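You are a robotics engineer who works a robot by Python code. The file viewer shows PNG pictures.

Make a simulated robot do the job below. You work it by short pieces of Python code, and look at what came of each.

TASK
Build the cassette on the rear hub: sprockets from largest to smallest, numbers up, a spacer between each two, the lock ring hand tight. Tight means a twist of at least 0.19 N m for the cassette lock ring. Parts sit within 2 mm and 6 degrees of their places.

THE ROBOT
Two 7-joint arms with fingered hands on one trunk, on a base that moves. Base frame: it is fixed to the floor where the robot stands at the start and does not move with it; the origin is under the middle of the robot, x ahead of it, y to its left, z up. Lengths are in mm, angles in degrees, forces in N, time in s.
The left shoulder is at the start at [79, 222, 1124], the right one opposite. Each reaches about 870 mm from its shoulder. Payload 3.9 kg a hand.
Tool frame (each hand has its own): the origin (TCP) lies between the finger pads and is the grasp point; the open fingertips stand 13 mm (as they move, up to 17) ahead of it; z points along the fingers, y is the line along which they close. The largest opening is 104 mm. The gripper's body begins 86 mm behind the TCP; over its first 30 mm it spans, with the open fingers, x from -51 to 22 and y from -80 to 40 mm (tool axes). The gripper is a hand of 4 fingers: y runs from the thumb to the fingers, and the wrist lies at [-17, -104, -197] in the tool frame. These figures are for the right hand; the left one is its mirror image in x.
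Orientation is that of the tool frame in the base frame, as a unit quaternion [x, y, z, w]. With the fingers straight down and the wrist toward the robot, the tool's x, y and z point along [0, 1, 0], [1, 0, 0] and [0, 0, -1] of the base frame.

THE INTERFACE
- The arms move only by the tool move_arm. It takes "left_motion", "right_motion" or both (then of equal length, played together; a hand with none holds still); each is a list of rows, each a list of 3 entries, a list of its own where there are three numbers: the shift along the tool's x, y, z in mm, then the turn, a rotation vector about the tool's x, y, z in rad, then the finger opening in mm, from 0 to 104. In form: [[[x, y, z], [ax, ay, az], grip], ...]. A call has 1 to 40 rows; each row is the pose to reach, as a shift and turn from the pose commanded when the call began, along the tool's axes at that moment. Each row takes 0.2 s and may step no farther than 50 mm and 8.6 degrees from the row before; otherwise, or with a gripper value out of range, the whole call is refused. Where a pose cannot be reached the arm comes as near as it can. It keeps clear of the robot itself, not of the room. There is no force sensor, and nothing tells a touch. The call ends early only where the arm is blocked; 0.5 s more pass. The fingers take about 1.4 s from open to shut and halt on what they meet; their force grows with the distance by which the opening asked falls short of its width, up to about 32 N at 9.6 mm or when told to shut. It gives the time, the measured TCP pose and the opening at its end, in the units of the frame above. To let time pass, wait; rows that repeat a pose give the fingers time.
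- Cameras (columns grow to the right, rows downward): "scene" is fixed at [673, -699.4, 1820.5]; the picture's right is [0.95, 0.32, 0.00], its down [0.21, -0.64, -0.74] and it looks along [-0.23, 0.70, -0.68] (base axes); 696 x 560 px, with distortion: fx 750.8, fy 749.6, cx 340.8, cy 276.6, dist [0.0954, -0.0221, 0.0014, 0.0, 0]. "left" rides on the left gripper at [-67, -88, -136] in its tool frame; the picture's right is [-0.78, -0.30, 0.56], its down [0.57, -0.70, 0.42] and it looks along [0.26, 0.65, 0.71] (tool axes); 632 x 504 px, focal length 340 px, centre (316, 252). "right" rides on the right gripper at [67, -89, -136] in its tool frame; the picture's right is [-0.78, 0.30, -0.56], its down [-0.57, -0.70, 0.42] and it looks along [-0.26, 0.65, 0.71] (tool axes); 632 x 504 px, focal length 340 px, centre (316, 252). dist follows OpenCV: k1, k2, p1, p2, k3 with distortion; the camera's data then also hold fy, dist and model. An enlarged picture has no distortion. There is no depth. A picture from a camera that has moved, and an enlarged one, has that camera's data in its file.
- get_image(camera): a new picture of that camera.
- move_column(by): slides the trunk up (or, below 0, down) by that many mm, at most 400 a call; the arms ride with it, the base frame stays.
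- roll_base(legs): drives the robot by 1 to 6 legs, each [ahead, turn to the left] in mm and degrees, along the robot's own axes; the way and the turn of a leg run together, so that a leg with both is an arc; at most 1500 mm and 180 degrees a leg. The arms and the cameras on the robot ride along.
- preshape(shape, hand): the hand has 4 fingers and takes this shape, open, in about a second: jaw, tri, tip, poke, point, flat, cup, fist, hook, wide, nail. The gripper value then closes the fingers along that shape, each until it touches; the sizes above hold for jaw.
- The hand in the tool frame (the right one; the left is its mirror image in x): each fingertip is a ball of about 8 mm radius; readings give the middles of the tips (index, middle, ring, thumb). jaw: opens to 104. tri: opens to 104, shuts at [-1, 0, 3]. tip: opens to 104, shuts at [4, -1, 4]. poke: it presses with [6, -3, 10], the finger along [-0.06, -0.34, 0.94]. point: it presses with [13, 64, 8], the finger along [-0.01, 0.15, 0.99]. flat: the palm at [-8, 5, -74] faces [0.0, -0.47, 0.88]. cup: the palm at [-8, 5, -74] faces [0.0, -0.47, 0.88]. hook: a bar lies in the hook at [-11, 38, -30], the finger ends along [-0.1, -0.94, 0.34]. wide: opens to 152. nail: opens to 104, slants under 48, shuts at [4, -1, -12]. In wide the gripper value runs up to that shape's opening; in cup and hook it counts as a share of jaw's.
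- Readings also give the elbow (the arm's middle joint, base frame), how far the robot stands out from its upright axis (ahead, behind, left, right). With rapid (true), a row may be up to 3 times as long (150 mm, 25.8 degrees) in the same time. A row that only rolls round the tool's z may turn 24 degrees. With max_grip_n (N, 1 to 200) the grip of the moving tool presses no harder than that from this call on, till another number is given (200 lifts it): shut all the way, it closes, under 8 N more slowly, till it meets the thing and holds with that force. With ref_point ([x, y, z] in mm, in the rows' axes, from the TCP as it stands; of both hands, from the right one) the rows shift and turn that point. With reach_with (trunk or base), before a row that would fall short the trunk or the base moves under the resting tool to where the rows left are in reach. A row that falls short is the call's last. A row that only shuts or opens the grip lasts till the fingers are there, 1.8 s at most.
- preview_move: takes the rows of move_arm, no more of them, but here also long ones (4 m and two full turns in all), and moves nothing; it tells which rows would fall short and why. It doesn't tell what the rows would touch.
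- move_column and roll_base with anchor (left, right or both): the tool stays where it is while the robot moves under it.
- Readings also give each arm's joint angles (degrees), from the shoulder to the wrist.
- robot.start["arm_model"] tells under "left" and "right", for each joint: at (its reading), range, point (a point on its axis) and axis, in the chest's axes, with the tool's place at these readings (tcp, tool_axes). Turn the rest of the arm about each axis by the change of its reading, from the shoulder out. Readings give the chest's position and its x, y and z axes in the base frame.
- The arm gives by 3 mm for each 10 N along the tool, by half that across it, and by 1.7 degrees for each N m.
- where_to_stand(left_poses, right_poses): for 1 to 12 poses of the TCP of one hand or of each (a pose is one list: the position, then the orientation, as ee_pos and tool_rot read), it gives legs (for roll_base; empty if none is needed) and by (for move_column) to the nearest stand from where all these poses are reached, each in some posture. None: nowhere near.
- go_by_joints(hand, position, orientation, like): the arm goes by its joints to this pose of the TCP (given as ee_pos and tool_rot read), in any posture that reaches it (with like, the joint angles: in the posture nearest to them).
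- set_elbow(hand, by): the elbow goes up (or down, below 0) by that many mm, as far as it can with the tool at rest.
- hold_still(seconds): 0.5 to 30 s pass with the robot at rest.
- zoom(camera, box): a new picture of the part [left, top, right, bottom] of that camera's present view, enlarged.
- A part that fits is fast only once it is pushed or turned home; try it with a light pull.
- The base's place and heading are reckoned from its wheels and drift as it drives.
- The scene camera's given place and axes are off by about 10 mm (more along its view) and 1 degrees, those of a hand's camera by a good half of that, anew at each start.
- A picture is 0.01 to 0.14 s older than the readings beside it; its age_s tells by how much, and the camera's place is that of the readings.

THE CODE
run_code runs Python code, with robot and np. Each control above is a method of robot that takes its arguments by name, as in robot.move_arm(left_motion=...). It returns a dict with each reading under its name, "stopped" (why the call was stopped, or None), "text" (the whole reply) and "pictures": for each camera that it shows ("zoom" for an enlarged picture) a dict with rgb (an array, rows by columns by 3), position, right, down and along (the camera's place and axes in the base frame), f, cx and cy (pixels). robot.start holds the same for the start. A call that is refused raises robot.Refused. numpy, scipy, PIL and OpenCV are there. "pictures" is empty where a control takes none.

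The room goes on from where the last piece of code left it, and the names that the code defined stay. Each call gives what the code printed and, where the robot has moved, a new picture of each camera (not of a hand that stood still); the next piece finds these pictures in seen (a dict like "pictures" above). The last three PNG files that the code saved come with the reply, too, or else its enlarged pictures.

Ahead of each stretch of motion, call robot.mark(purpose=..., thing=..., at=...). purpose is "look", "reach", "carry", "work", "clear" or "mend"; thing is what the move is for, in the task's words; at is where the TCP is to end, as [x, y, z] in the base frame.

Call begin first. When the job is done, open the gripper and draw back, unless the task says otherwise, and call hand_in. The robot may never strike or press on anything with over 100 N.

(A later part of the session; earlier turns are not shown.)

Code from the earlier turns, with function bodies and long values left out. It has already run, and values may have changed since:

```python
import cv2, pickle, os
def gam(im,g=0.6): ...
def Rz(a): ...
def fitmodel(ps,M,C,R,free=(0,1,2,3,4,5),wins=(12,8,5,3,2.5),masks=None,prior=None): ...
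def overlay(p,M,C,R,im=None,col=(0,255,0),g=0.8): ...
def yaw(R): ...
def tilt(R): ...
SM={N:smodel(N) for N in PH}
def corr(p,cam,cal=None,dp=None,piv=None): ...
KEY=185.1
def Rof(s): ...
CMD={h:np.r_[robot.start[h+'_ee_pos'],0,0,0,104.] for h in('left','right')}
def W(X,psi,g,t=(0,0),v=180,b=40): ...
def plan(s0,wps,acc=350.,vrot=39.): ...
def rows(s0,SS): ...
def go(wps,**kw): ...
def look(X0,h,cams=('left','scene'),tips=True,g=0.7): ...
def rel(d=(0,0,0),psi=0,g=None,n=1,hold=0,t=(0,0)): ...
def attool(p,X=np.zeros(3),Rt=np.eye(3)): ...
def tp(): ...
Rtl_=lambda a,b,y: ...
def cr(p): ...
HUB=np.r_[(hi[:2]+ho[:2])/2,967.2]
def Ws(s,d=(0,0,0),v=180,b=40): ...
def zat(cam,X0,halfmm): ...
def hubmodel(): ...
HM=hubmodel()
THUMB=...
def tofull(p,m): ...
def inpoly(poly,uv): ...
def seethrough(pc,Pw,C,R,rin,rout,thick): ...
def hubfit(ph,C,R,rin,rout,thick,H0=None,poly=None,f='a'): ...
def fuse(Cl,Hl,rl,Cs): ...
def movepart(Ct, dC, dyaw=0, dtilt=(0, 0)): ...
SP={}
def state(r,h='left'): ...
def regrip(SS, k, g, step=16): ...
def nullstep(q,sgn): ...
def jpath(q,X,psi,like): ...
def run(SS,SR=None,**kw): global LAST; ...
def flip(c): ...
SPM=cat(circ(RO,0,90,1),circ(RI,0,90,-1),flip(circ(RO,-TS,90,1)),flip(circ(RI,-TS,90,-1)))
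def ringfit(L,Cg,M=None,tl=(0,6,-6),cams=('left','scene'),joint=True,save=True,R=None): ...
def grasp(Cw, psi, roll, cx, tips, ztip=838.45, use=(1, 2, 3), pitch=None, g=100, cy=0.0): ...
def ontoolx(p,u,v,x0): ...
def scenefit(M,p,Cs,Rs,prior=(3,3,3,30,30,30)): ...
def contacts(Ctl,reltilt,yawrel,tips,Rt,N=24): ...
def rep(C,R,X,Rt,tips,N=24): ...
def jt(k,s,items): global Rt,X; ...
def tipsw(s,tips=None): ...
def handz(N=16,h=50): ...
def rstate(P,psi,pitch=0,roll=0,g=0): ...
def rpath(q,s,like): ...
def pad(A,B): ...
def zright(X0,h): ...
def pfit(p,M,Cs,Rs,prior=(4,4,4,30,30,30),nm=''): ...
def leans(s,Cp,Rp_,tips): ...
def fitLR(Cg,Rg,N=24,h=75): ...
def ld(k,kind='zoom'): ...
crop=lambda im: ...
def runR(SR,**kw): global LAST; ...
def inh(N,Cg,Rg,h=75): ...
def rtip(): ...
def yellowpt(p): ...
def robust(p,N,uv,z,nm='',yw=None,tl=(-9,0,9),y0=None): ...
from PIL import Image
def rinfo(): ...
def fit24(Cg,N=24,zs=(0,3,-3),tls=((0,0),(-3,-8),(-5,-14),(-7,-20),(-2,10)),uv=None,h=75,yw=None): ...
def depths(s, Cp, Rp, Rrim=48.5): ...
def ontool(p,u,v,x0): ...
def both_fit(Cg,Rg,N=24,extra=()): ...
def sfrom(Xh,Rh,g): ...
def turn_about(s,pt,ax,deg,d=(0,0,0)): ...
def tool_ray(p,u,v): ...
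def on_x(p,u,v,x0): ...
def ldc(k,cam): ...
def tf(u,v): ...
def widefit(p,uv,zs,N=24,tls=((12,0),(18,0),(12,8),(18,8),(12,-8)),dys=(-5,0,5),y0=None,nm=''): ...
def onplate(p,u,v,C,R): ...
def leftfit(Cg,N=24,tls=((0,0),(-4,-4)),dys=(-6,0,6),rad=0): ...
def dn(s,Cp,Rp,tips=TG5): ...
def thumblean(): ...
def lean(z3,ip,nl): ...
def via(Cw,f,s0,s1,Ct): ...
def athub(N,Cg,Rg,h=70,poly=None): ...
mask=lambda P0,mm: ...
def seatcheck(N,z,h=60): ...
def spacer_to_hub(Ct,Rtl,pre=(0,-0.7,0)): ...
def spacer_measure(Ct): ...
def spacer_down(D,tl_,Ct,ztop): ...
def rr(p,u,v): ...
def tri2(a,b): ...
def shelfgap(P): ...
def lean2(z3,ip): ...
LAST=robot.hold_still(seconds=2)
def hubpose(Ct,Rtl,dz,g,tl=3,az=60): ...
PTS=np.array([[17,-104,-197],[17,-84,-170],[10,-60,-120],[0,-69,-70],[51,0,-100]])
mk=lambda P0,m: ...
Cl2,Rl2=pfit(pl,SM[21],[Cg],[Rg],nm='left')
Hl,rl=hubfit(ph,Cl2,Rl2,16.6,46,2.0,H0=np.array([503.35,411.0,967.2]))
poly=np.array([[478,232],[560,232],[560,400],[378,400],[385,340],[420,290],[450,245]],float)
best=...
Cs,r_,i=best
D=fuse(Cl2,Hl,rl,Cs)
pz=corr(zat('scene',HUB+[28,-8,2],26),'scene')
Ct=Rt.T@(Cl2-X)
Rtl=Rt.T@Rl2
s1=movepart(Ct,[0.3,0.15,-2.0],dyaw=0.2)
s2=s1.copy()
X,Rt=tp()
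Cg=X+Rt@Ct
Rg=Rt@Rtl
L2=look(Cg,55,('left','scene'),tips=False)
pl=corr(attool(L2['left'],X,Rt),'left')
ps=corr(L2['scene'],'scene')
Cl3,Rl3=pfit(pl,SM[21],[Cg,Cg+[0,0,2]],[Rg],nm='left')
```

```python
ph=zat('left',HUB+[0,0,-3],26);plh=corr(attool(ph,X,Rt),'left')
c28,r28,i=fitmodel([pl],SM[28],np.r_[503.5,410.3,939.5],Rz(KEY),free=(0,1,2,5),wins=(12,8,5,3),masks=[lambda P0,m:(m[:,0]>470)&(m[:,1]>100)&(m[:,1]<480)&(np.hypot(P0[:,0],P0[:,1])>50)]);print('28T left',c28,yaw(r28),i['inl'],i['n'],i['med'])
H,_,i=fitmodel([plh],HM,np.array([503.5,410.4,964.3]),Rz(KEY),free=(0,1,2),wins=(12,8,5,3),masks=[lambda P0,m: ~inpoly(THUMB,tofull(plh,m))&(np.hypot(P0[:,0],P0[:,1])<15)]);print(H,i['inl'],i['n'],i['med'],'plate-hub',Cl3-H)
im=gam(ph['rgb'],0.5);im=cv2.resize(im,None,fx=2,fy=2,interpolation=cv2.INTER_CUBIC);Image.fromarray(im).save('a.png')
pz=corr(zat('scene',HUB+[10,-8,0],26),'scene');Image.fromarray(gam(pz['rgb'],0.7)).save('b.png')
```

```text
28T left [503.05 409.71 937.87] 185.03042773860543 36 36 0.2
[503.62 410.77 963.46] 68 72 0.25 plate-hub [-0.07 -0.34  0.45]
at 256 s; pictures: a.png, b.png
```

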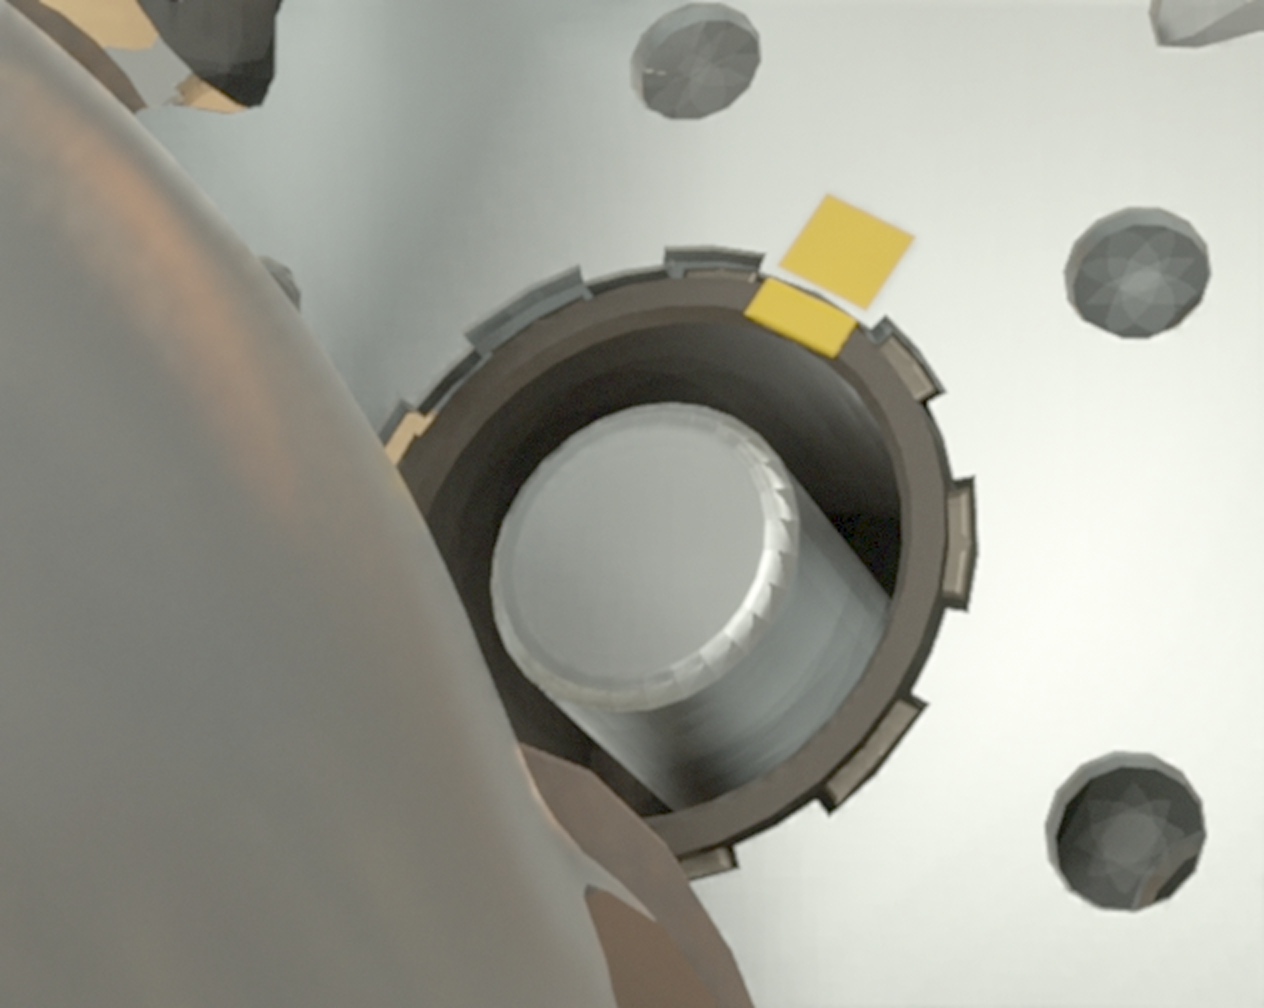

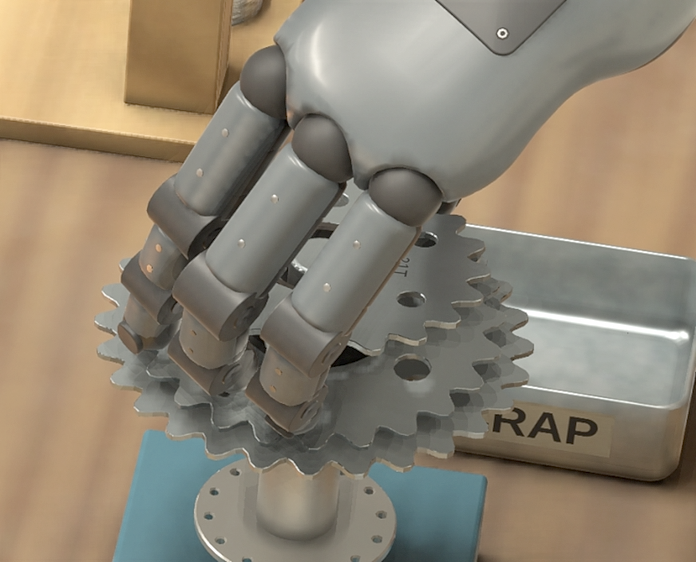

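```python
robot.mark(purpose='clear',thing='21T sprocket',at=(CMD['left'][:3]+[0,0,2]).tolist())
SS=rel((0,0,2.0),n=2,hold=2);SS[:,6]=[70,84,98,110]
run(SS,max_grip_n=3)
seatcheck(21,952.5)
L2=look(np.r_[HUB[:2],955],55,('left',),tips=False)
```

```text
t 258.3 stopped None | state [ 501.3   414.9   960.9  -120.79   10.21   11.97  110.  ] err [ 0.28  0.14  0.68 -0.02  0.13  0.17  0.  ] chest 1311.3
  tips [[-13.2, 62.3, 1.0], [10.3, 63.8, 1.8], [34.6, 62.5, -0.7], [0.0, -63.4, 0.0]] q [47.0, 58.9, -47.7, 63.2, 102.9, -107.0, -104.3] elbow [267.7, 432.1, 1234.4]
21 seat [501.95 408.88 952.86] yaw 185.2 tilt [0.3  0.07] 71 100 0.78
at 258 s; pictures: scene, left, b.png, a.png
```

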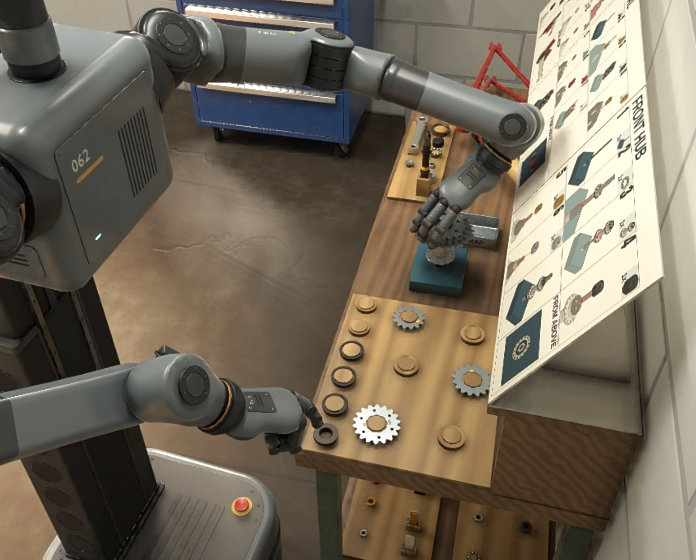

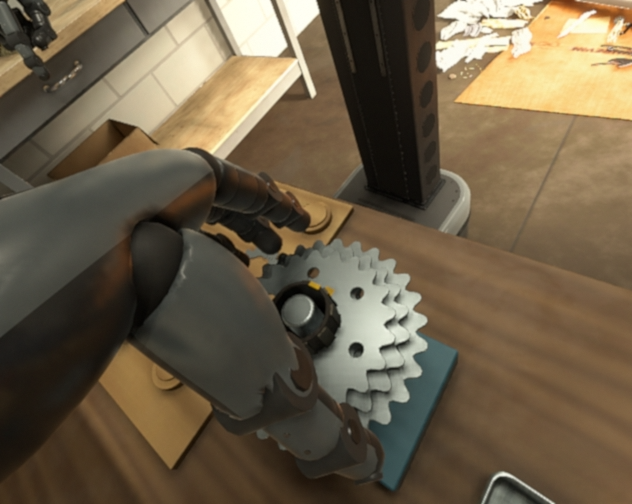

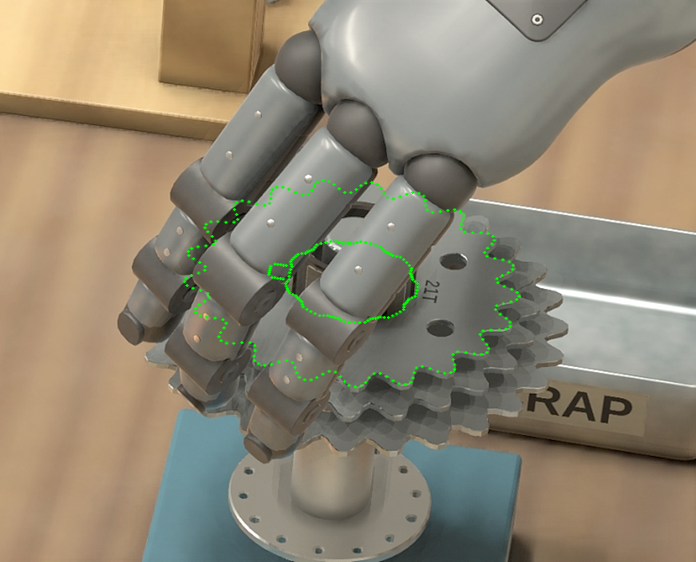

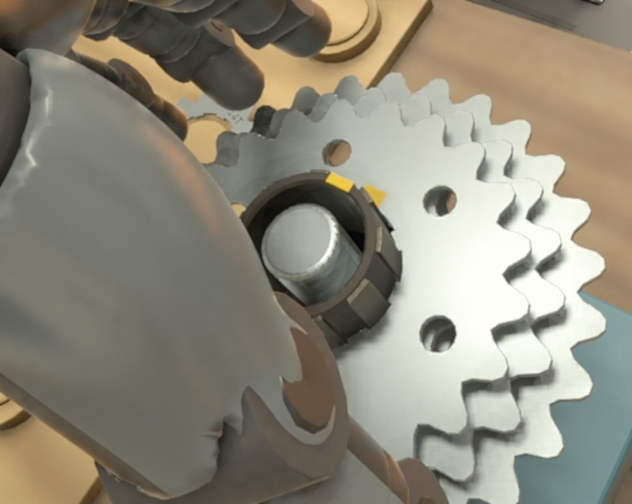

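```python
s0=CMD['left'].copy();P=SP[3];print(P)
sg=np.r_[P[0],P[1]-0.9,843.4,0,0,0,56]
sa=s0.copy();sa[2]+=34;sa[3]+=6
wp=[Ws(sa,v=110,b=14),W([455,350,1000],-62,110,t=(4,5),v=170,b=40),W([420,225,945],-8,110,v=190,b=40),Ws(sg,(0,0,55),v=190,b=25),Ws(sg,v=70)]
SS=plan(s0,wp);SS[:,6]=110;SS=regrip(SS,8,56);SS=np.r_[SS,SS[-1:]]
print(len(SS));print(SS.round(1))
print([round(shelfgap(s[:3]+PTS@Rof(s).T),0) if 0 else None for s in SS[:1]])
print(robot.preview_move(left_motion=rows(s0,SS))['text'])
```

```text
[403.36 149.66 842.1 ]
25
[[ 501.   414.8  967.2 -119.5   10.1   11.8  110. ]
 [ 500.8  414.5  986.4 -116.    10.1   11.8  110. ]
 [ 495.7  407.3  994.9 -108.7    9.4   11.   110. ]
 [ 489.3  398.3  995.7 -101.3    8.5   10.1  110. ]
 [ 482.9  389.2  996.5  -93.9    7.7    9.1  110. ]
 [ 476.4  380.2  997.3  -86.6    6.8    8.2  110. ]
 [ 470.   371.1  998.1  -79.2    6.     7.2  110. ]
 [ 463.6  362.1  998.9  -71.8    5.1    6.3  110. ]
 [ 457.4  351.8  998.5  -64.5    4.3    5.4   96.5]
 [ 451.9  338.1  994.6  -57.     3.6    4.6   83. ]
 [ 447.   321.3  987.4  -49.6    3.1    3.9   69.5]
 [ 442.2  304.1  979.8  -42.2    2.5    3.2   56. ]
 [ 437.3  286.9  972.3  -34.8    2.     2.5   56. ]
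 [ 432.5  269.7  964.7  -27.3    1.4    1.8   56. ]
 [ 427.7  252.5  957.1  -19.9    0.9    1.1   56. ]
 [ 422.7  234.4  948.9  -12.5    0.3    0.4   56. ]
 [ 416.5  208.9  935.1   -6.4    0.     0.    56. ]
 [ 412.3  189.7  923.4   -4.3    0.     0.    56. ]
 [ 408.2  170.7  911.8   -2.3    0.     0.    56. ]
 [ 404.4  153.4  897.1   -0.5    0.     0.    56. ]
 [ 403.4  148.9  877.5   -0.     0.     0.    56. ]
 [ 403.4  148.8  863.8    0.     0.     0.    56. ]
 [ 403.4  148.8  850.4    0.     0.     0.    56. ]
 [ 403.4  148.8  843.4    0.     0.     0.    56. ]
 [ 403.4  148.8  843.4    0.     0.     0.    56. ]]
[None]
every row is in reach
left fingertips at the last pose, as now bent (base frame): [[465.0, 136.0, 842.0], [466.0, 160.0, 841.0], [466.0, 184.0, 845.0], [340.0, 149.0, 843.0]]
at 258 s; pictures: scene
```

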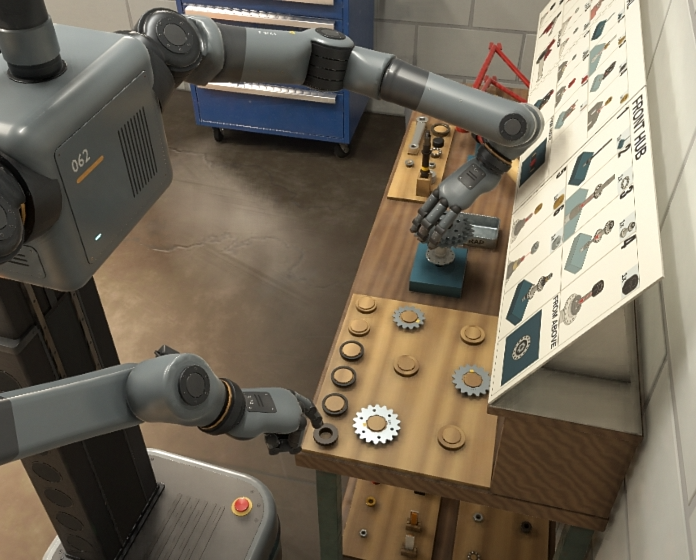

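```python
g_=[shelfgap(s[:3]+PTS@Rof(s).T).min() for s in SS];print(g_);assert min(g_)>55
robot.mark(purpose='reach',thing='spacer',at=sg[:3].tolist())
run(SS)
run(rel(g=31,n=1),max_grip_n=5)
robot.mark(purpose='carry',thing='spacer',at=(HUB+[0,0,0]).tolist())
go([Ws(CMD['left'],(0,0,12),v=40)])
X,Rt=tp();Cg=X+Rt@np.array([0.9,0.2,0.3])
L=look(Cg,32,('left','scene'),tips=False);out=ringfit(L,Cg)
```

```text
[np.float64(62.0), np.float64(70.0), np.float64(78.0), np.float64(85.0), np.float64(93.0), np.float64(101.0), np.float64(110.0), np.float64(120.0), np.float64(129.0), np.float64(137.0), np.float64(144.0), np.float64(150.0), np.float64(157.0), np.float64(165.0), np.float64(172.0), np.float64(180.0), np.float64(185.0), np.float64(217.0), np.float64(224.0), np.float64(231.0), np.float64(233.0), np.float64(233.0), np.float64(233.0), np.float64(233.0), np.float64(233.0)]
t 263.5 stopped None | state [402.8  147.6  842.5   -0.32   0.08   0.24  56.8 ] err [-0.56 -1.16 -0.9  -0.32  0.08  0.24  0.8 ] chest 1311.8
  tips [[-9.3, 35.7, 4.1], [11.6, 35.4, 3.7], [32.7, 36.0, -0.3], [-0.3, -36.9, 2.8]] q [-0.4, 50.2, -57.1, 120.9, -11.3, -62.3, 74.3] elbow [84.1, 430.6, 1104.6]
t 264.6 stopped None | state [402.9  147.7  842.8   -0.32   0.08   0.24  38.7 ] err [-0.46 -1.06 -0.6  -0.32  0.08  0.24  7.7 ] chest 1311.8
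  tips [[-9.3, 25.5, 4.3], [10.1, 27.2, 3.4], [30.5, 20.7, 0.0], [0.0, -29.0, 3.0]] q [-0.4, 50.2, -57.1, 120.9, -11.3, -62.3, 74.2] elbow [84.1, 430.6, 1104.6]
t 265.3 stopped None | state [403.8  150.1  855.3   -0.32   0.     0.16  37.1 ] err [ 0.44  1.34 -0.1  -0.32  0.    0.16  6.1 ] chest 1311.8
  tips [[-9.3, 25.5, 4.3], [10.1, 27.2, 3.4], [30.5, 20.7, 0.0], [0.0, -29.0, 3.0]] q [-0.5, 51.1, -56.3, 123.2, -10.2, -63.7, 73.5] elbow [82.4, 429.0, 1112.8]
left [403.86 150.22 853.45] tilt [ 0.29 -0.04] 102 114 0.35 in tool [1.46 0.5  1.94]
scene [401.11 155.07 850.23] tilt [ 0.97 -0.12] 172 182 0.11 in tool [ 6.29 -2.27  5.17]
left+scene [402.71 150.1  855.89] tilt [1.37 0.55] 201 257 0.39 in tool [ 1.33 -0.66 -0.49]
  depth/r [(-4.3, 28.3), (-3.2, 29.3), (0.2, 36.2), (-4.1, 28.3)]
at 265 s; pictures: scene, left, a.png, b.png
```

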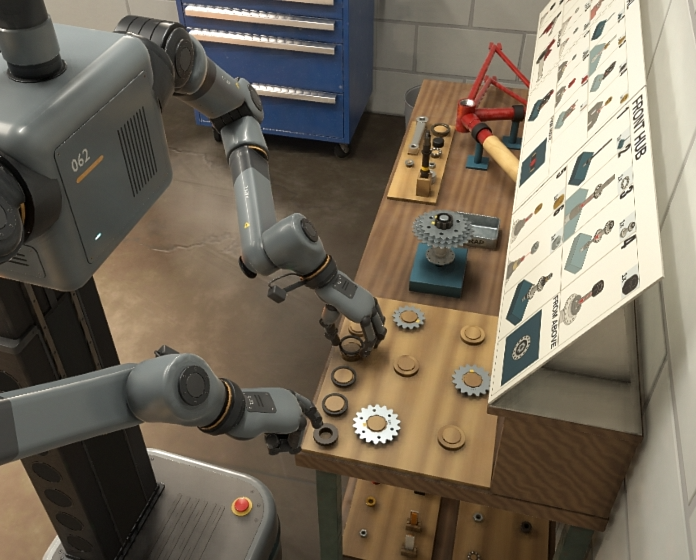

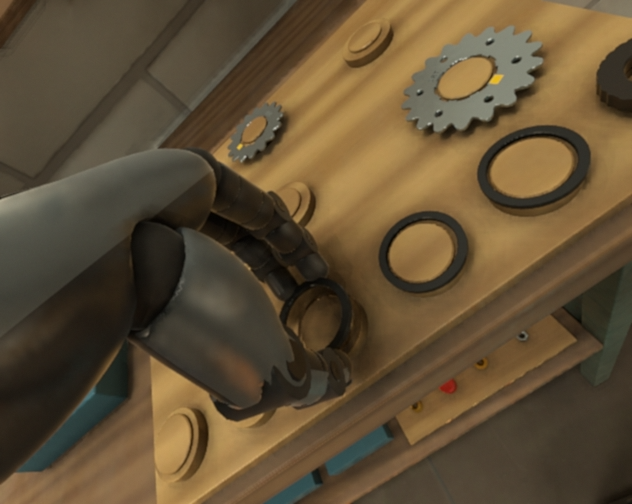

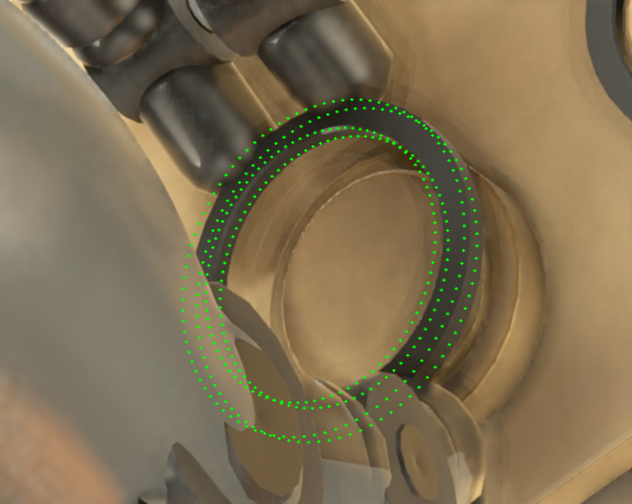

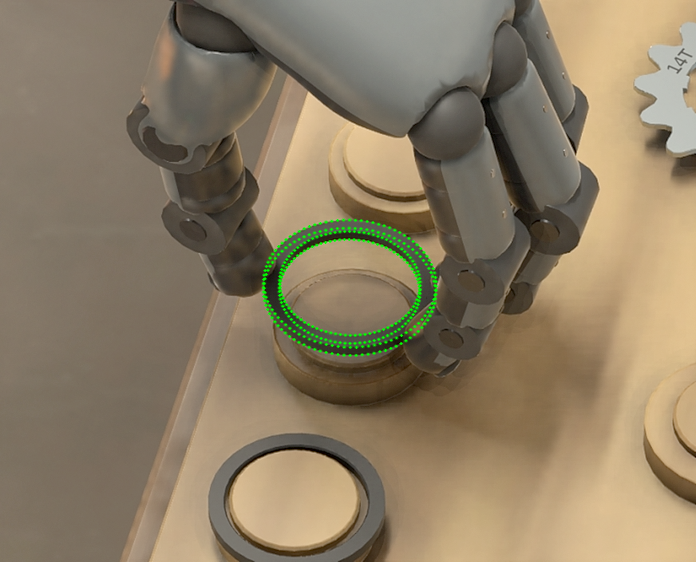

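```python
Ct=np.array([1.2,0.2,0.4]);Rtl=Rt.T@Rtl_(0.6,0,0)
D,out,L=spacer_to_hub(Ct,Rtl,pre=(0,0,0))
```

```text
t 268.4 stopped None | state [501.9  407.   974.2   -0.49   0.24  -0.57  37.6 ] err [ 0.16 -0.68 -0.9  -0.16  0.24 -0.13  6.6 ] chest 1311.1
  tips [[-9.3, 25.5, 4.3], [10.2, 25.2, 4.2], [30.5, 20.7, 0.0], [-1.1, -28.1, 1.8]] q [-5.1, 93.2, -27.1, 118.9, 41.1, -32.1, 55.2] elbow [86.1, 513.9, 1310.3]
left [502.13 409.08 973.29] tilt [ 0.3  -0.34] 91 101 0.43 in tool [1.4  0.36 1.82]
scene [500.42 413.33 971.26] tilt [ 0.93 -0.48] 136 149 0.16 in tool [ 5.62 -1.41  3.84]
left+scene [501.11 408.54 974.86] tilt [ 1.08 -0.29] 221 247 0.36 in tool [ 0.86 -0.64  0.23]
  depth/r [(-3.3, 28.1), (-3.2, 27.6), (0.8, 36.5), (-2.4, 27.5)]
hub seen [502.34 408.18 967.2 ] 69 70 0.16
offset: left only [-0.21  0.9   6.09] fused [-0.9   0.41  7.17] [-0.9   0.41  7.17]
D [-0.9   0.41  7.17]
at 268 s; pictures: scene, left, a.png, b.png, c.png
```

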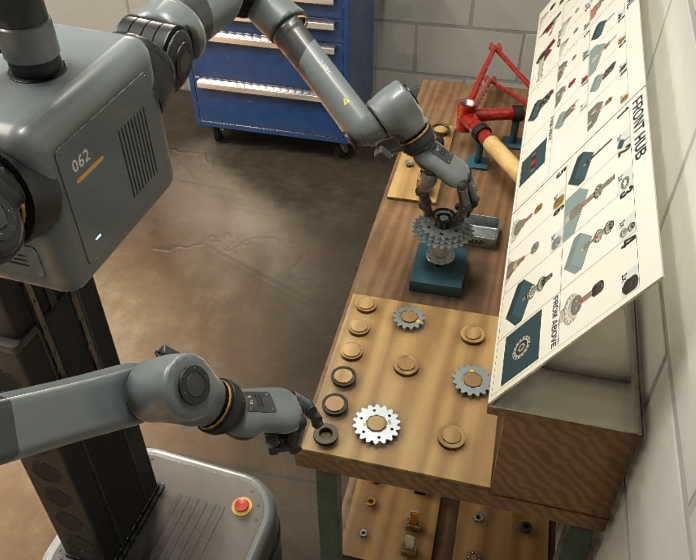

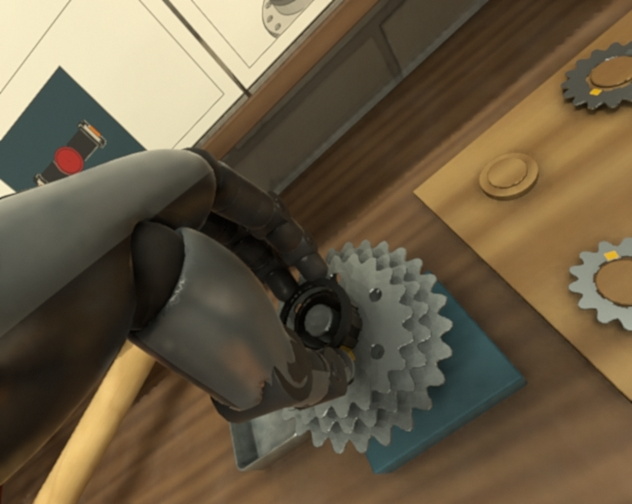

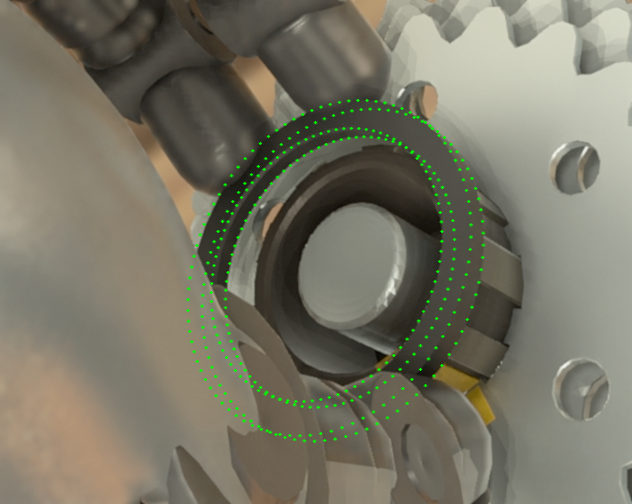

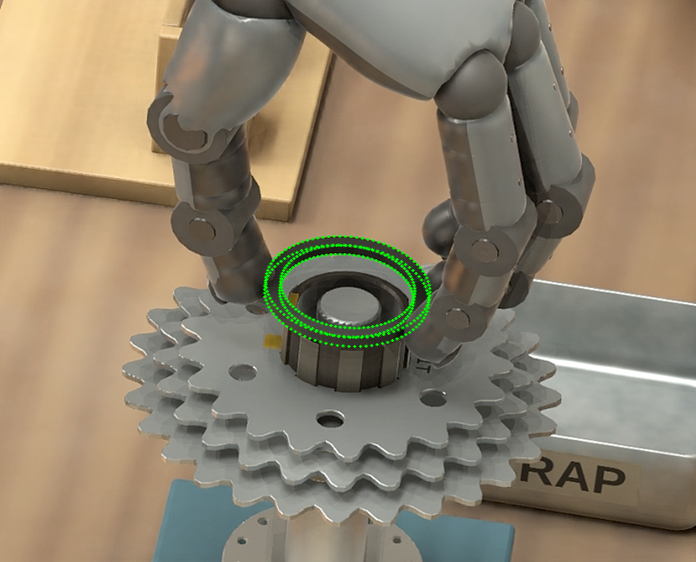

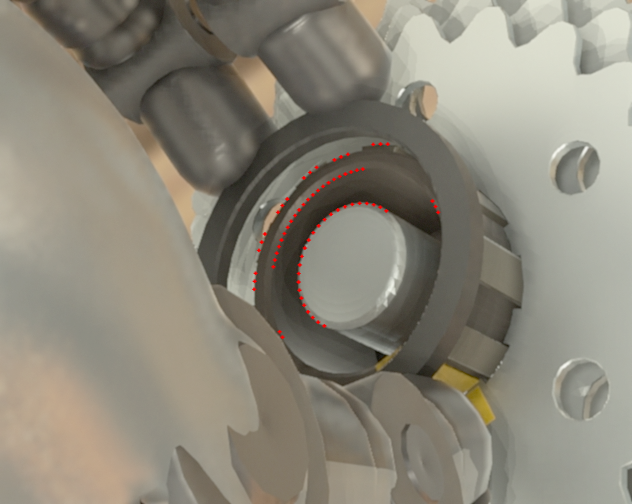

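```python
out=spacer_down(D,(0.8,-0.4),Ct,951.7)
```

```text
t 269.5 stopped None | state [501.7  406.5  963.5   -0.49  -0.57  -1.21  36.2 ] err [-0.94 -0.77 -0.5  -0.16 -0.17  0.02  5.2 ] chest 1311.1
  tips [[-8.9, 24.2, 3.6], [10.2, 25.2, 4.2], [30.5, 20.7, 0.0], [0.0, -27.8, 2.3]] q [-5.6, 90.7, -27.5, 117.6, 38.8, -31.1, 55.4] elbow [88.8, 511.2, 1302.1]
left [506.75 410.85 958.81] tilt [-12.1   -6.73] 64 90 0.75 in tool [3.67 3.97 5.24]
scene [501.53 410.15 962.59] tilt [-1.14 -0.33] 119 137 0.23 in tool [ 2.88 -1.16  1.36]
left+scene [501.6  408.59 963.68] tilt [-1.41 -0.55] 166 212 0.73 in tool [ 1.31 -1.05  0.28]
  depth/r [(-3.2, 27.3), (-4.2, 27.7), (-0.4, 36.4), (-1.9, 26.8)]
at 270 s; pictures: scene, left, a.png, b.png
```

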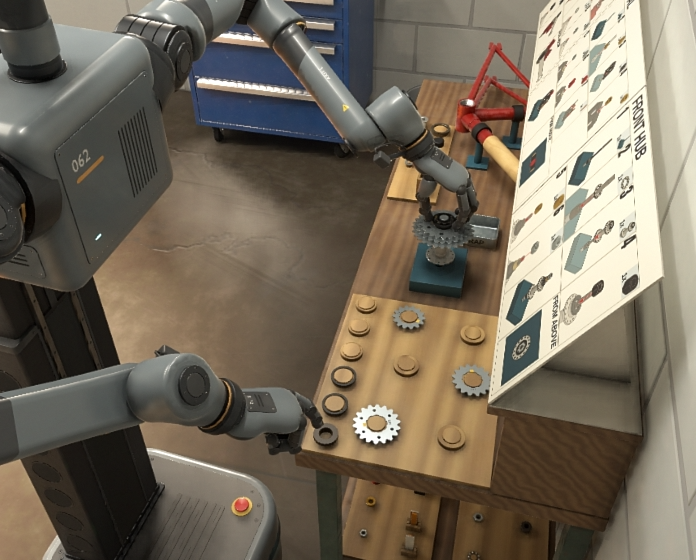

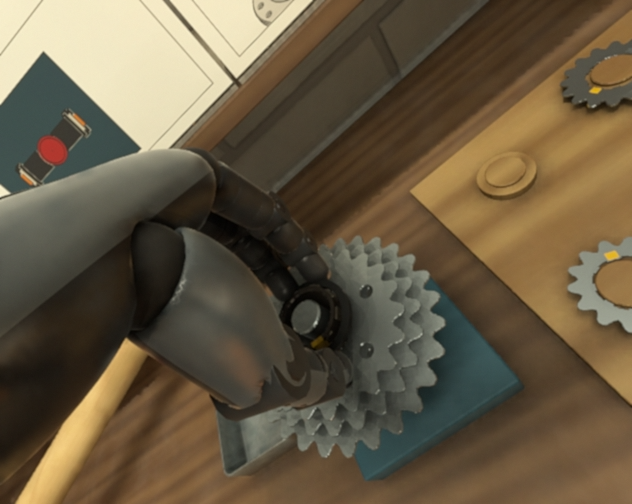

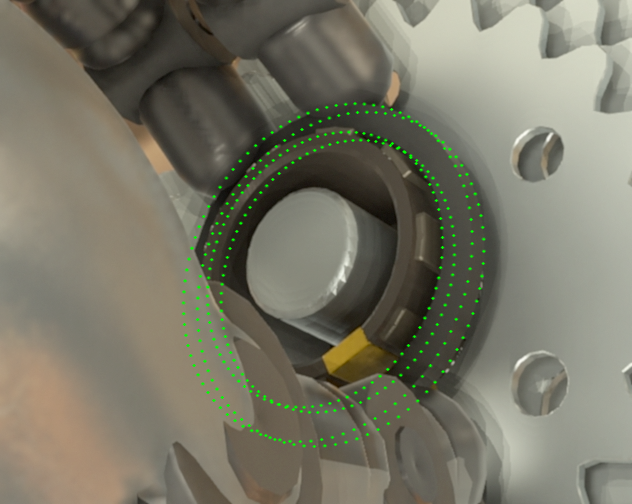

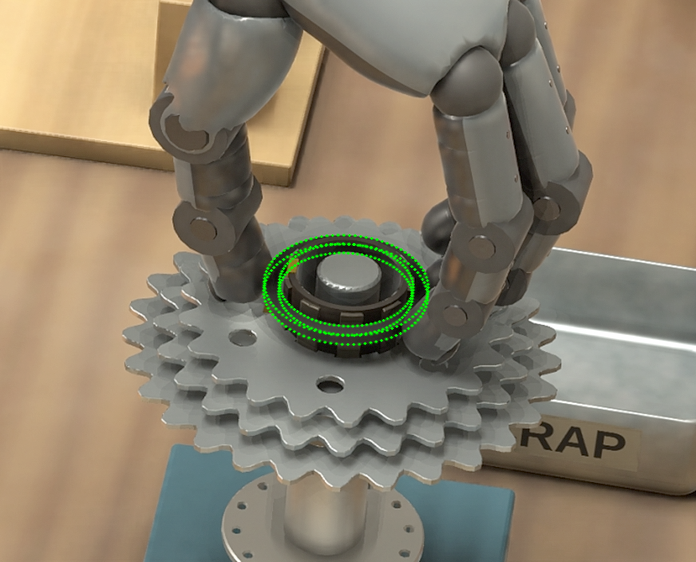

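```python
robot.mark(purpose='clear',thing='spacer',at=CMD['left'][:3].tolist())
run(rel(g=52,n=1))
L=look(np.r_[HUB[:2],955.7],32,('left','scene'),tips=False);ps=corr(L['scene'],'scene')
c,r_,i=fitmodel([ps],SPM,np.r_[HUB[:2],955.7],np.eye(3),free=(2,3,4),wins=(12,8,5,3));print(c,tilt(r_),i['inl'],i['n'],i['med'])
Image.fromarray(overlay(ps,SPM,c,r_,g=0.7)).save('b.png')
```

```text
t 270.7 stopped None | state [501.5  406.3  963.7   -0.49  -0.57  -1.21  50.4 ] err [-1.14 -0.97 -0.3  -0.16 -0.17  0.02 -1.6 ] chest 1311.1
  tips [[-9.7, 33.6, 4.5], [10.6, 33.9, 4.0], [32.5, 33.6, 0.5], [0.2, -35.1, 3.4]] q [-5.6, 90.8, -27.5, 117.7, 38.8, -31.1, 55.4] elbow [88.8, 511.2, 1302.1]
[501.95 408.88 955.54] [ 0.55 -0.76] 114 139 0.4
at 271 s; pictures: scene, left, a.png, b.png
```

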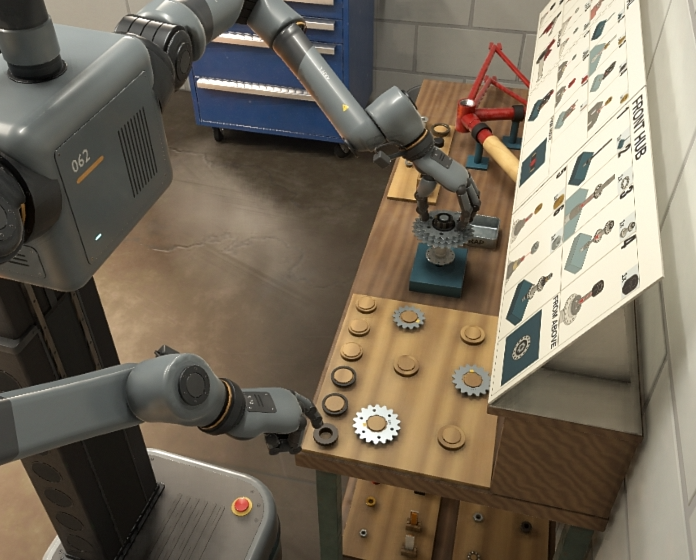

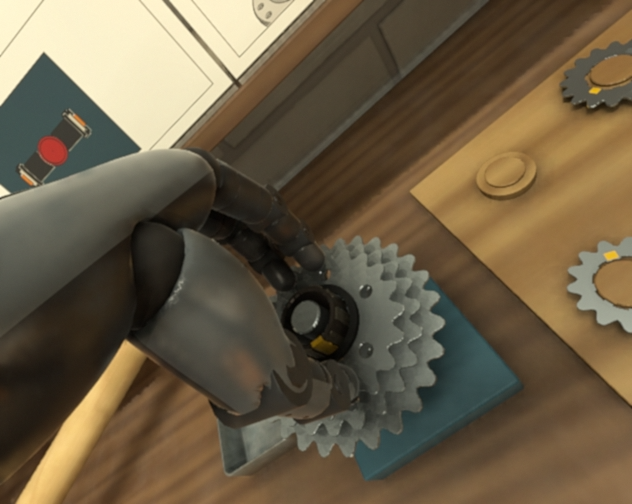

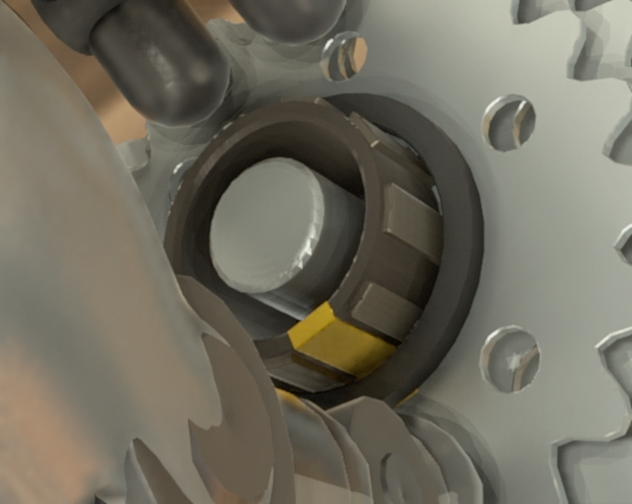

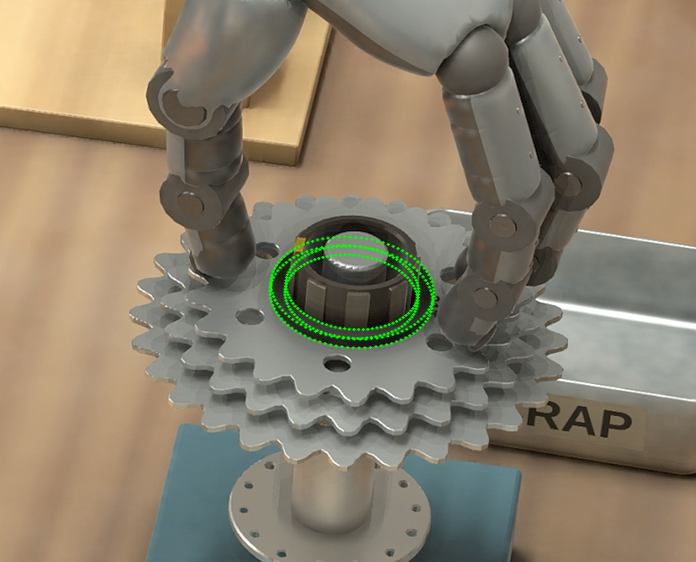

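```python
def seatfit(N,c0,y0,f='a'):
    ps=corr(zat('scene',np.r_[c0,841.],55),'scene')
    c,r_,i=fitmodel([ps],SM[N],np.r_[c0,841.],Rz(y0),free=(0,1,5),wins=(10,6,4,3));print(N,c,round(yaw(r_),2),i['inl'],i['n'],i['med'])
    Image.fromarray(overlay(ps,SM[N],c,r_,g=0.7)).save(f+'.png');return c,yaw(r_)
def teeth(N):
    P0=SM[N][0];r=np.hypot(P0[:,0],P0[:,1]);m=r>24.5;th=np.arctan2(P0[m,1],P0[m,0])
    z=((r[m]-r[m].mean())*np.exp(1j*N*th)).sum();return np.degrees(np.angle(z))/N,r[m].min(),r[m].max()
for N in(18,16,14): print(N,teeth(N))
C18,y18=seatfit(18,[489.7,10.7],204.4)
t0=teeth(18)[0];print('psi for thumb in gap',sorted(((y18+t0+10+20*k-180+180)%360-180) for k in range(18)))
```

```text
18 (np.float64(-1.5821448141496999e-15), np.float64(33.23827087537178), np.float64(38.70492481037747))
16 (np.float64(11.249999999999998), np.float64(29.217988201858216), np.float64(34.683977513671984))
14 (np.float64(2.9753545060163365e-15), np.float64(25.20420512333914), np.float64(30.6692587751641))
18 [489.3   11.26 841.  ] 204.27 156 156 0.11
psi for thumb in gap [np.float64(-165.73340024795095), np.float64(-145.73340024795095), np.float64(-125.73340024795095), np.float64(-105.73340024795095), np.float64(-85.73340024795095), np.float64(-65.73340024795095), np.float64(-45.733400247950954), np.float64(-25.733400247950954), np.float64(-5.733400247950954), np.float64(14.266599752049046), np.float64(34.266599752049075), np.float64(54.266599752049075), np.float64(74.26659975204907), np.float64(94.26659975204905), np.float64(114.26659975204905), np.float64(134.26659975204905), np.float64(154.26659975204905), np.float64(174.26659975204905)]
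at 271 s; pictures: a.png
```

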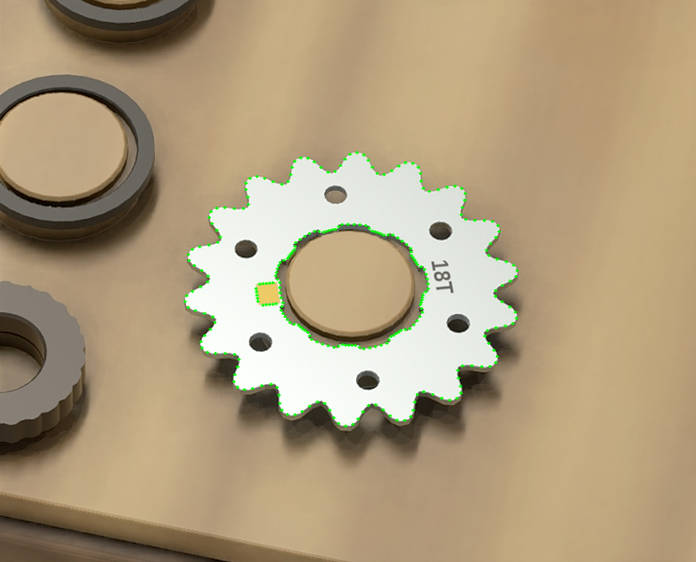

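```python
T72=np.array([[-10.6,44.5,4.9],[11.4,44.0,3.6],[32.7,40,0],[-0.1,-44.0,3.0]])
sg=grasp(C18,14.27,2.0,0.3,T72,ztip=838.1,use=(0,1,3),g=90,cy=1.5);print(sg)
s0=CMD['left'].copy();sa=s0.copy();sa[2]+=36
wp=[Ws(sa,v=120,b=16),W([497,315,994],3,52,v=200,b=40),Ws(sg,(0,18,62),v=200,b=40),Ws(sg,(0,0,18),v=120,b=10),Ws(sg,v=50)]
SS=plan(s0,wp);SS[:,6]=52;SS=regrip(SS,5,90);SS=np.r_[SS,SS[-1:]]
r0=CMD['right'].copy();r1=r0.copy();r1[:3]=[355,-225,1000]
SR=plan(r0,[Ws(r1,v=70)]);SS,SR=pad(SS,SR);print(len(SS))
print(robot.preview_move(left_motion=rows(s0,SS),right_motion=rows(r0,SR))['text'])
robot.mark(purpose='reach',thing='18T sprocket',at=sg[:3].tolist())
run(SS,SR)
L=look(C18,62,('left','scene'))
X,Rt=tp();c,r_=pfit(corr(attool(L['left'],X,Rt),'left'),SM[18],[C18],[Rz(y18)],nm='left');print('hand offset',C18-c,tipsw(CMD['left']))
```

```text
pitch 1.0 tips z [838.11 838.63 841.42 838.1 ] r [44.4 44.  50.5 45.4]
[487.87  10.81 841.86  14.27  -1.69  -1.46  90.  ]
17
right hand would fall short: row 5, 6, 7, 8, 9, 10, 11, 12, 13, 14, 15, 16, 17 (row 5: joint 3, 4 at its end (1 is at the shoulder); short by 7.0 mm and 0.0 degrees; another posture of the arm reaches the last pose; with reach_with the robot looks for a place from which the rows are in reach)
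left fingertips at the last pose, as now bent (base frame): [[522.0, 9.0, 838.0], [518.0, 30.0, 838.0], [513.0, 50.0, 841.0], [454.0, 2.0, 838.0]]
right fingertips at the last pose, as now bent (base frame): [[394.0, -175.0, 1002.0], [355.0, -239.0, 1056.0], [365.0, -256.0, 1061.0], [365.0, -192.0, 1027.0]]
NOT RUN: right hand would fall short: row 5, 6, 7, 8, 9, 10, 11, 12, 13, 14, 15, 16, 17 (row 5: joint 3, 4 at its end (1 is at the shoulder); short by 7.0 mm and 0.0 degrees; another posture of the arm reaches the last pose; with reach_with the robot looks for a place from which the rows are in reach)
left fingertips at the last pose, as now bent (base frame): [[522.0, 9.0, 838.0], [518.0, 30.0, 838.0], [513.0, 50.0, 841.0], [454.0, 2.0, 838.0]]
right fingertips at the last pose, as now bent (base frame): [[394.0, -175.0, 1002.0], [355.0, -239.0, 1056.0], [365.0, -256.0, 1061.0], [365.0, -192.0, 1027.0]]
Traceback (most recent call last):
  File "code263", line 10, in <module>
    run(SS,SR)
    ~~~^^^^^^^
  File "code98", line 7, in run
    if not pv.startswith('every row is in reach'): print('NOT RUN:',pv);raise RuntimeError('out of reach')
                                                                        ^^^^^^^^^^^^^^^^^^^^^^^^^^^^^^^^^^
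RuntimeError: out of reach
at 271 s; pictures: scene
```

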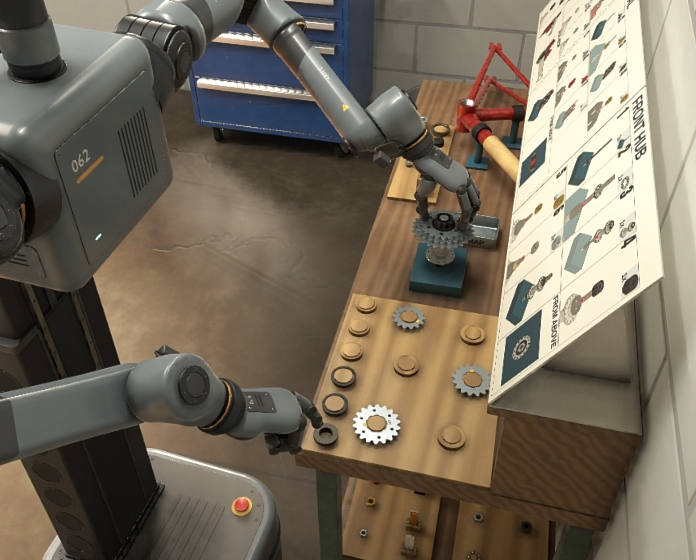

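```python
for tgt in([405,-240,975],[420,-245,965],[430,-250,955]):
    r1=r0.copy();r1[:3]=tgt;SR=plan(r0,[Ws(r1,v=70)]);SS,SR=pad(SS,SR)
    t=robot.preview_move(left_motion=rows(s0,SS),right_motion=rows(r0,SR))['text'];print(tgt,t[:150])
    if t.startswith('every'): break
robot.mark(purpose='reach',thing='18T sprocket',at=sg[:3].tolist())
run(SS,SR)
L=look(C18,62,('left','scene'))
X,Rt=tp();c,r_=pfit(corr(attool(L['left'],X,Rt),'left'),SM[18],[C18],[Rz(y18)],nm='left');print('hand offset',C18-c,tipsw(CMD['left']))
```

```text
[405, -240, 975] every row is in reach
left fingertips at the last pose, as now bent (base frame): [[522.0, 9.0, 838.0], [518.0, 30.0, 838.0], [513.0, 50.0, 841.0], [4
t 274.2 stopped None | state [486.5   11.1  841.7   14.13  -1.72  -1.27  90.8 ] err [-1.37  0.29 -0.16 -0.14 -0.03  0.19  0.8 ] chest 1313.3
  tips [[-12.1, 53.3, 3.9], [11.5, 53.2, 4.1], [34.3, 51.3, 0.8], [-0.3, -54.3, 3.7]] q [23.8, 24.3, -68.6, 97.1, -7.6, -79.4, 91.7] elbow [207.7, 308.4, 1069.2]
left [489.5   10.54 840.8 ] 204.33 [0.27 0.06] 117 120 0.23
hand offset [-0.2   0.71  0.2 ] [[542.59  12.12 839.32]
 [536.69  34.95 838.29]
 [529.16  56.67 840.76]
 [435.43  -2.99 837.23]]
at 274 s; pictures: scene, right, left, a.png, b.png
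```

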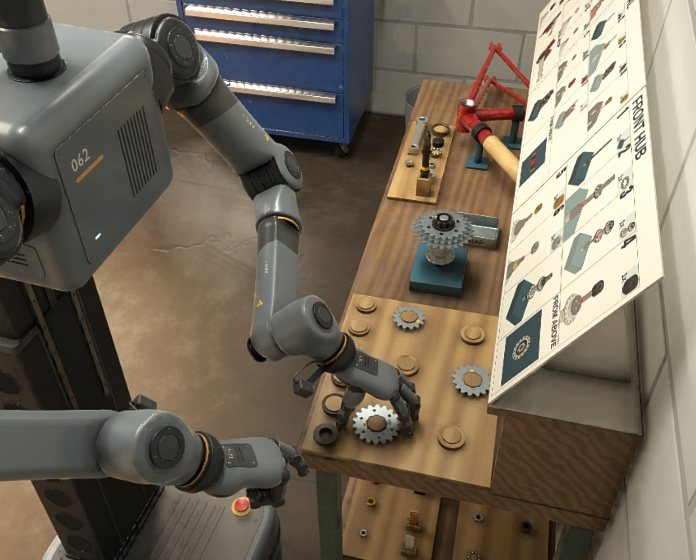

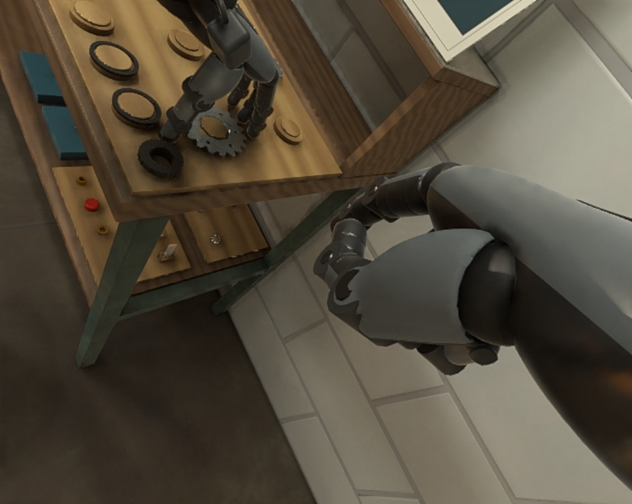

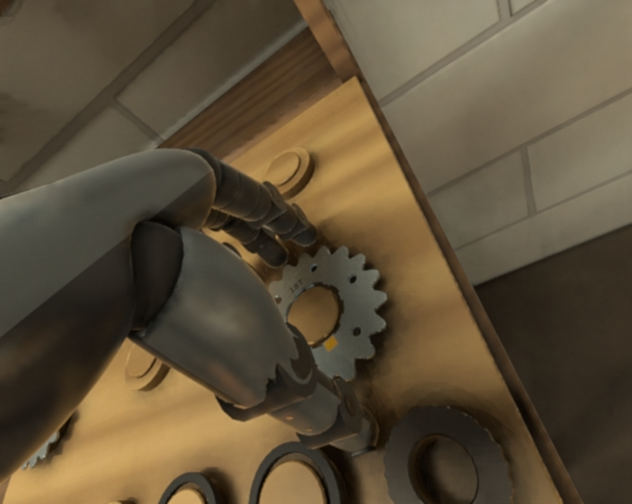

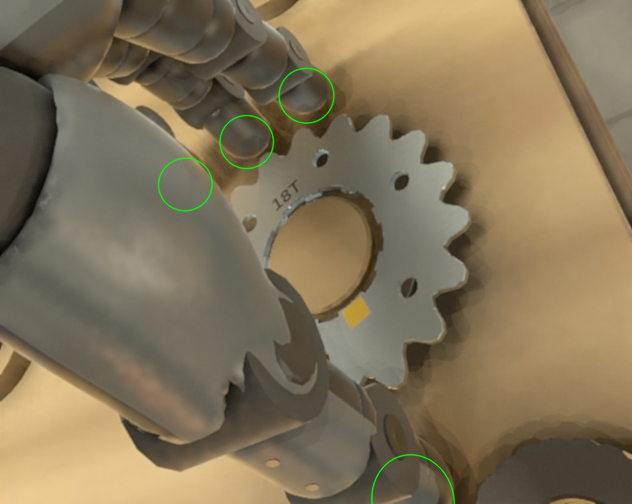

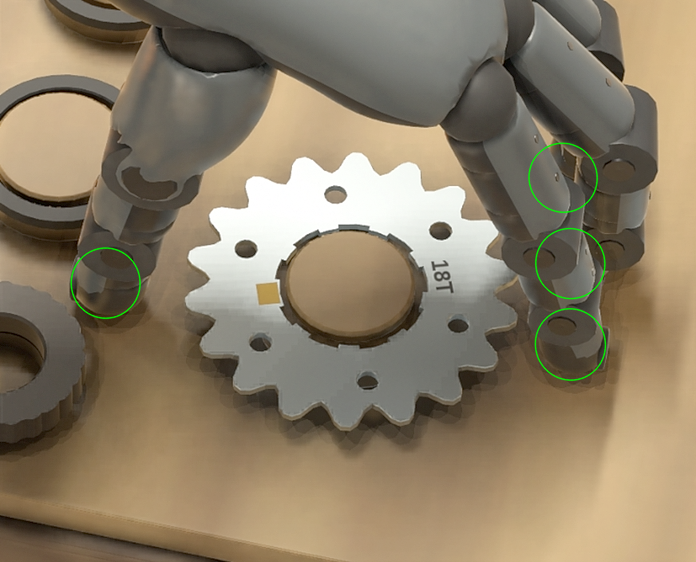

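```python
run(rel(g=62,n=1),max_grip_n=4)
robot.mark(purpose='carry',thing='18T sprocket',at=HUB.tolist())
go([Ws(CMD['left'],(0,0,10),v=35)])
X,Rt=tp();Cg=C18+[0,0,10]
L=look(Cg,62,('left','scene'),tips=False)
pl=corr(attool(L['left'],X,Rt),'left');ps=corr(L['scene'],'scene')
Cl,Rl=pfit(pl,SM[18],[Cg,Cg-[0,0,4],Cg+[0,0,3]],[Rz(y18)],nm='left')
Cs,Rs=pfit(ps,SM[18],[Cl],[Rl],nm='scene')
print('in tool',Rt.T@(Cl-X),'depth',dn(CMD['left'],Cl,Rl,LAST['left_fingertips']))
```

```text
t 275.3 stopped None | state [486.5   11.4  841.9   14.13  -1.72  -1.27  72.8 ] err [-1.37  0.59  0.04 -0.14 -0.03  0.19 10.8 ] chest 1313.3
  tips [[-11.7, 43.8, 4.1], [11.2, 43.8, 3.3], [33.1, 38.8, 0.6], [0.2, -43.5, 3.8]] q [23.8, 24.3, -68.6, 97.1, -7.6, -79.4, 91.7] elbow [206.3, 309.0, 1068.6]
t 276.2 stopped None | state [487.9   11.8  851.2   14.13  -1.72  -1.27  71.2 ] err [ 0.03  0.99 -0.66 -0.14 -0.03  0.19  9.2 ] chest 1312.1
  tips [[-10.3, 43.5, 3.8], [11.2, 43.8, 3.3], [33.0, 37.7, 1.2], [0.2, -43.5, 3.8]] q [24.5, 25.0, -68.7, 99.0, -6.7, -80.9, 91.6] elbow [208.8, 311.4, 1071.0]
left [488.83  10.57 850.04] 204.01 [-0.13  3.37] 111 120 0.38
scene [487.38  12.59 848.4 ] 203.89 [-0.31  3.3 ] 158 160 0.2
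in tool [-0.4   0.85  1.85] depth [0.9, -0.1, -2.5, 3.3]
at 276 s; pictures: scene, left, a.png, b.png
```

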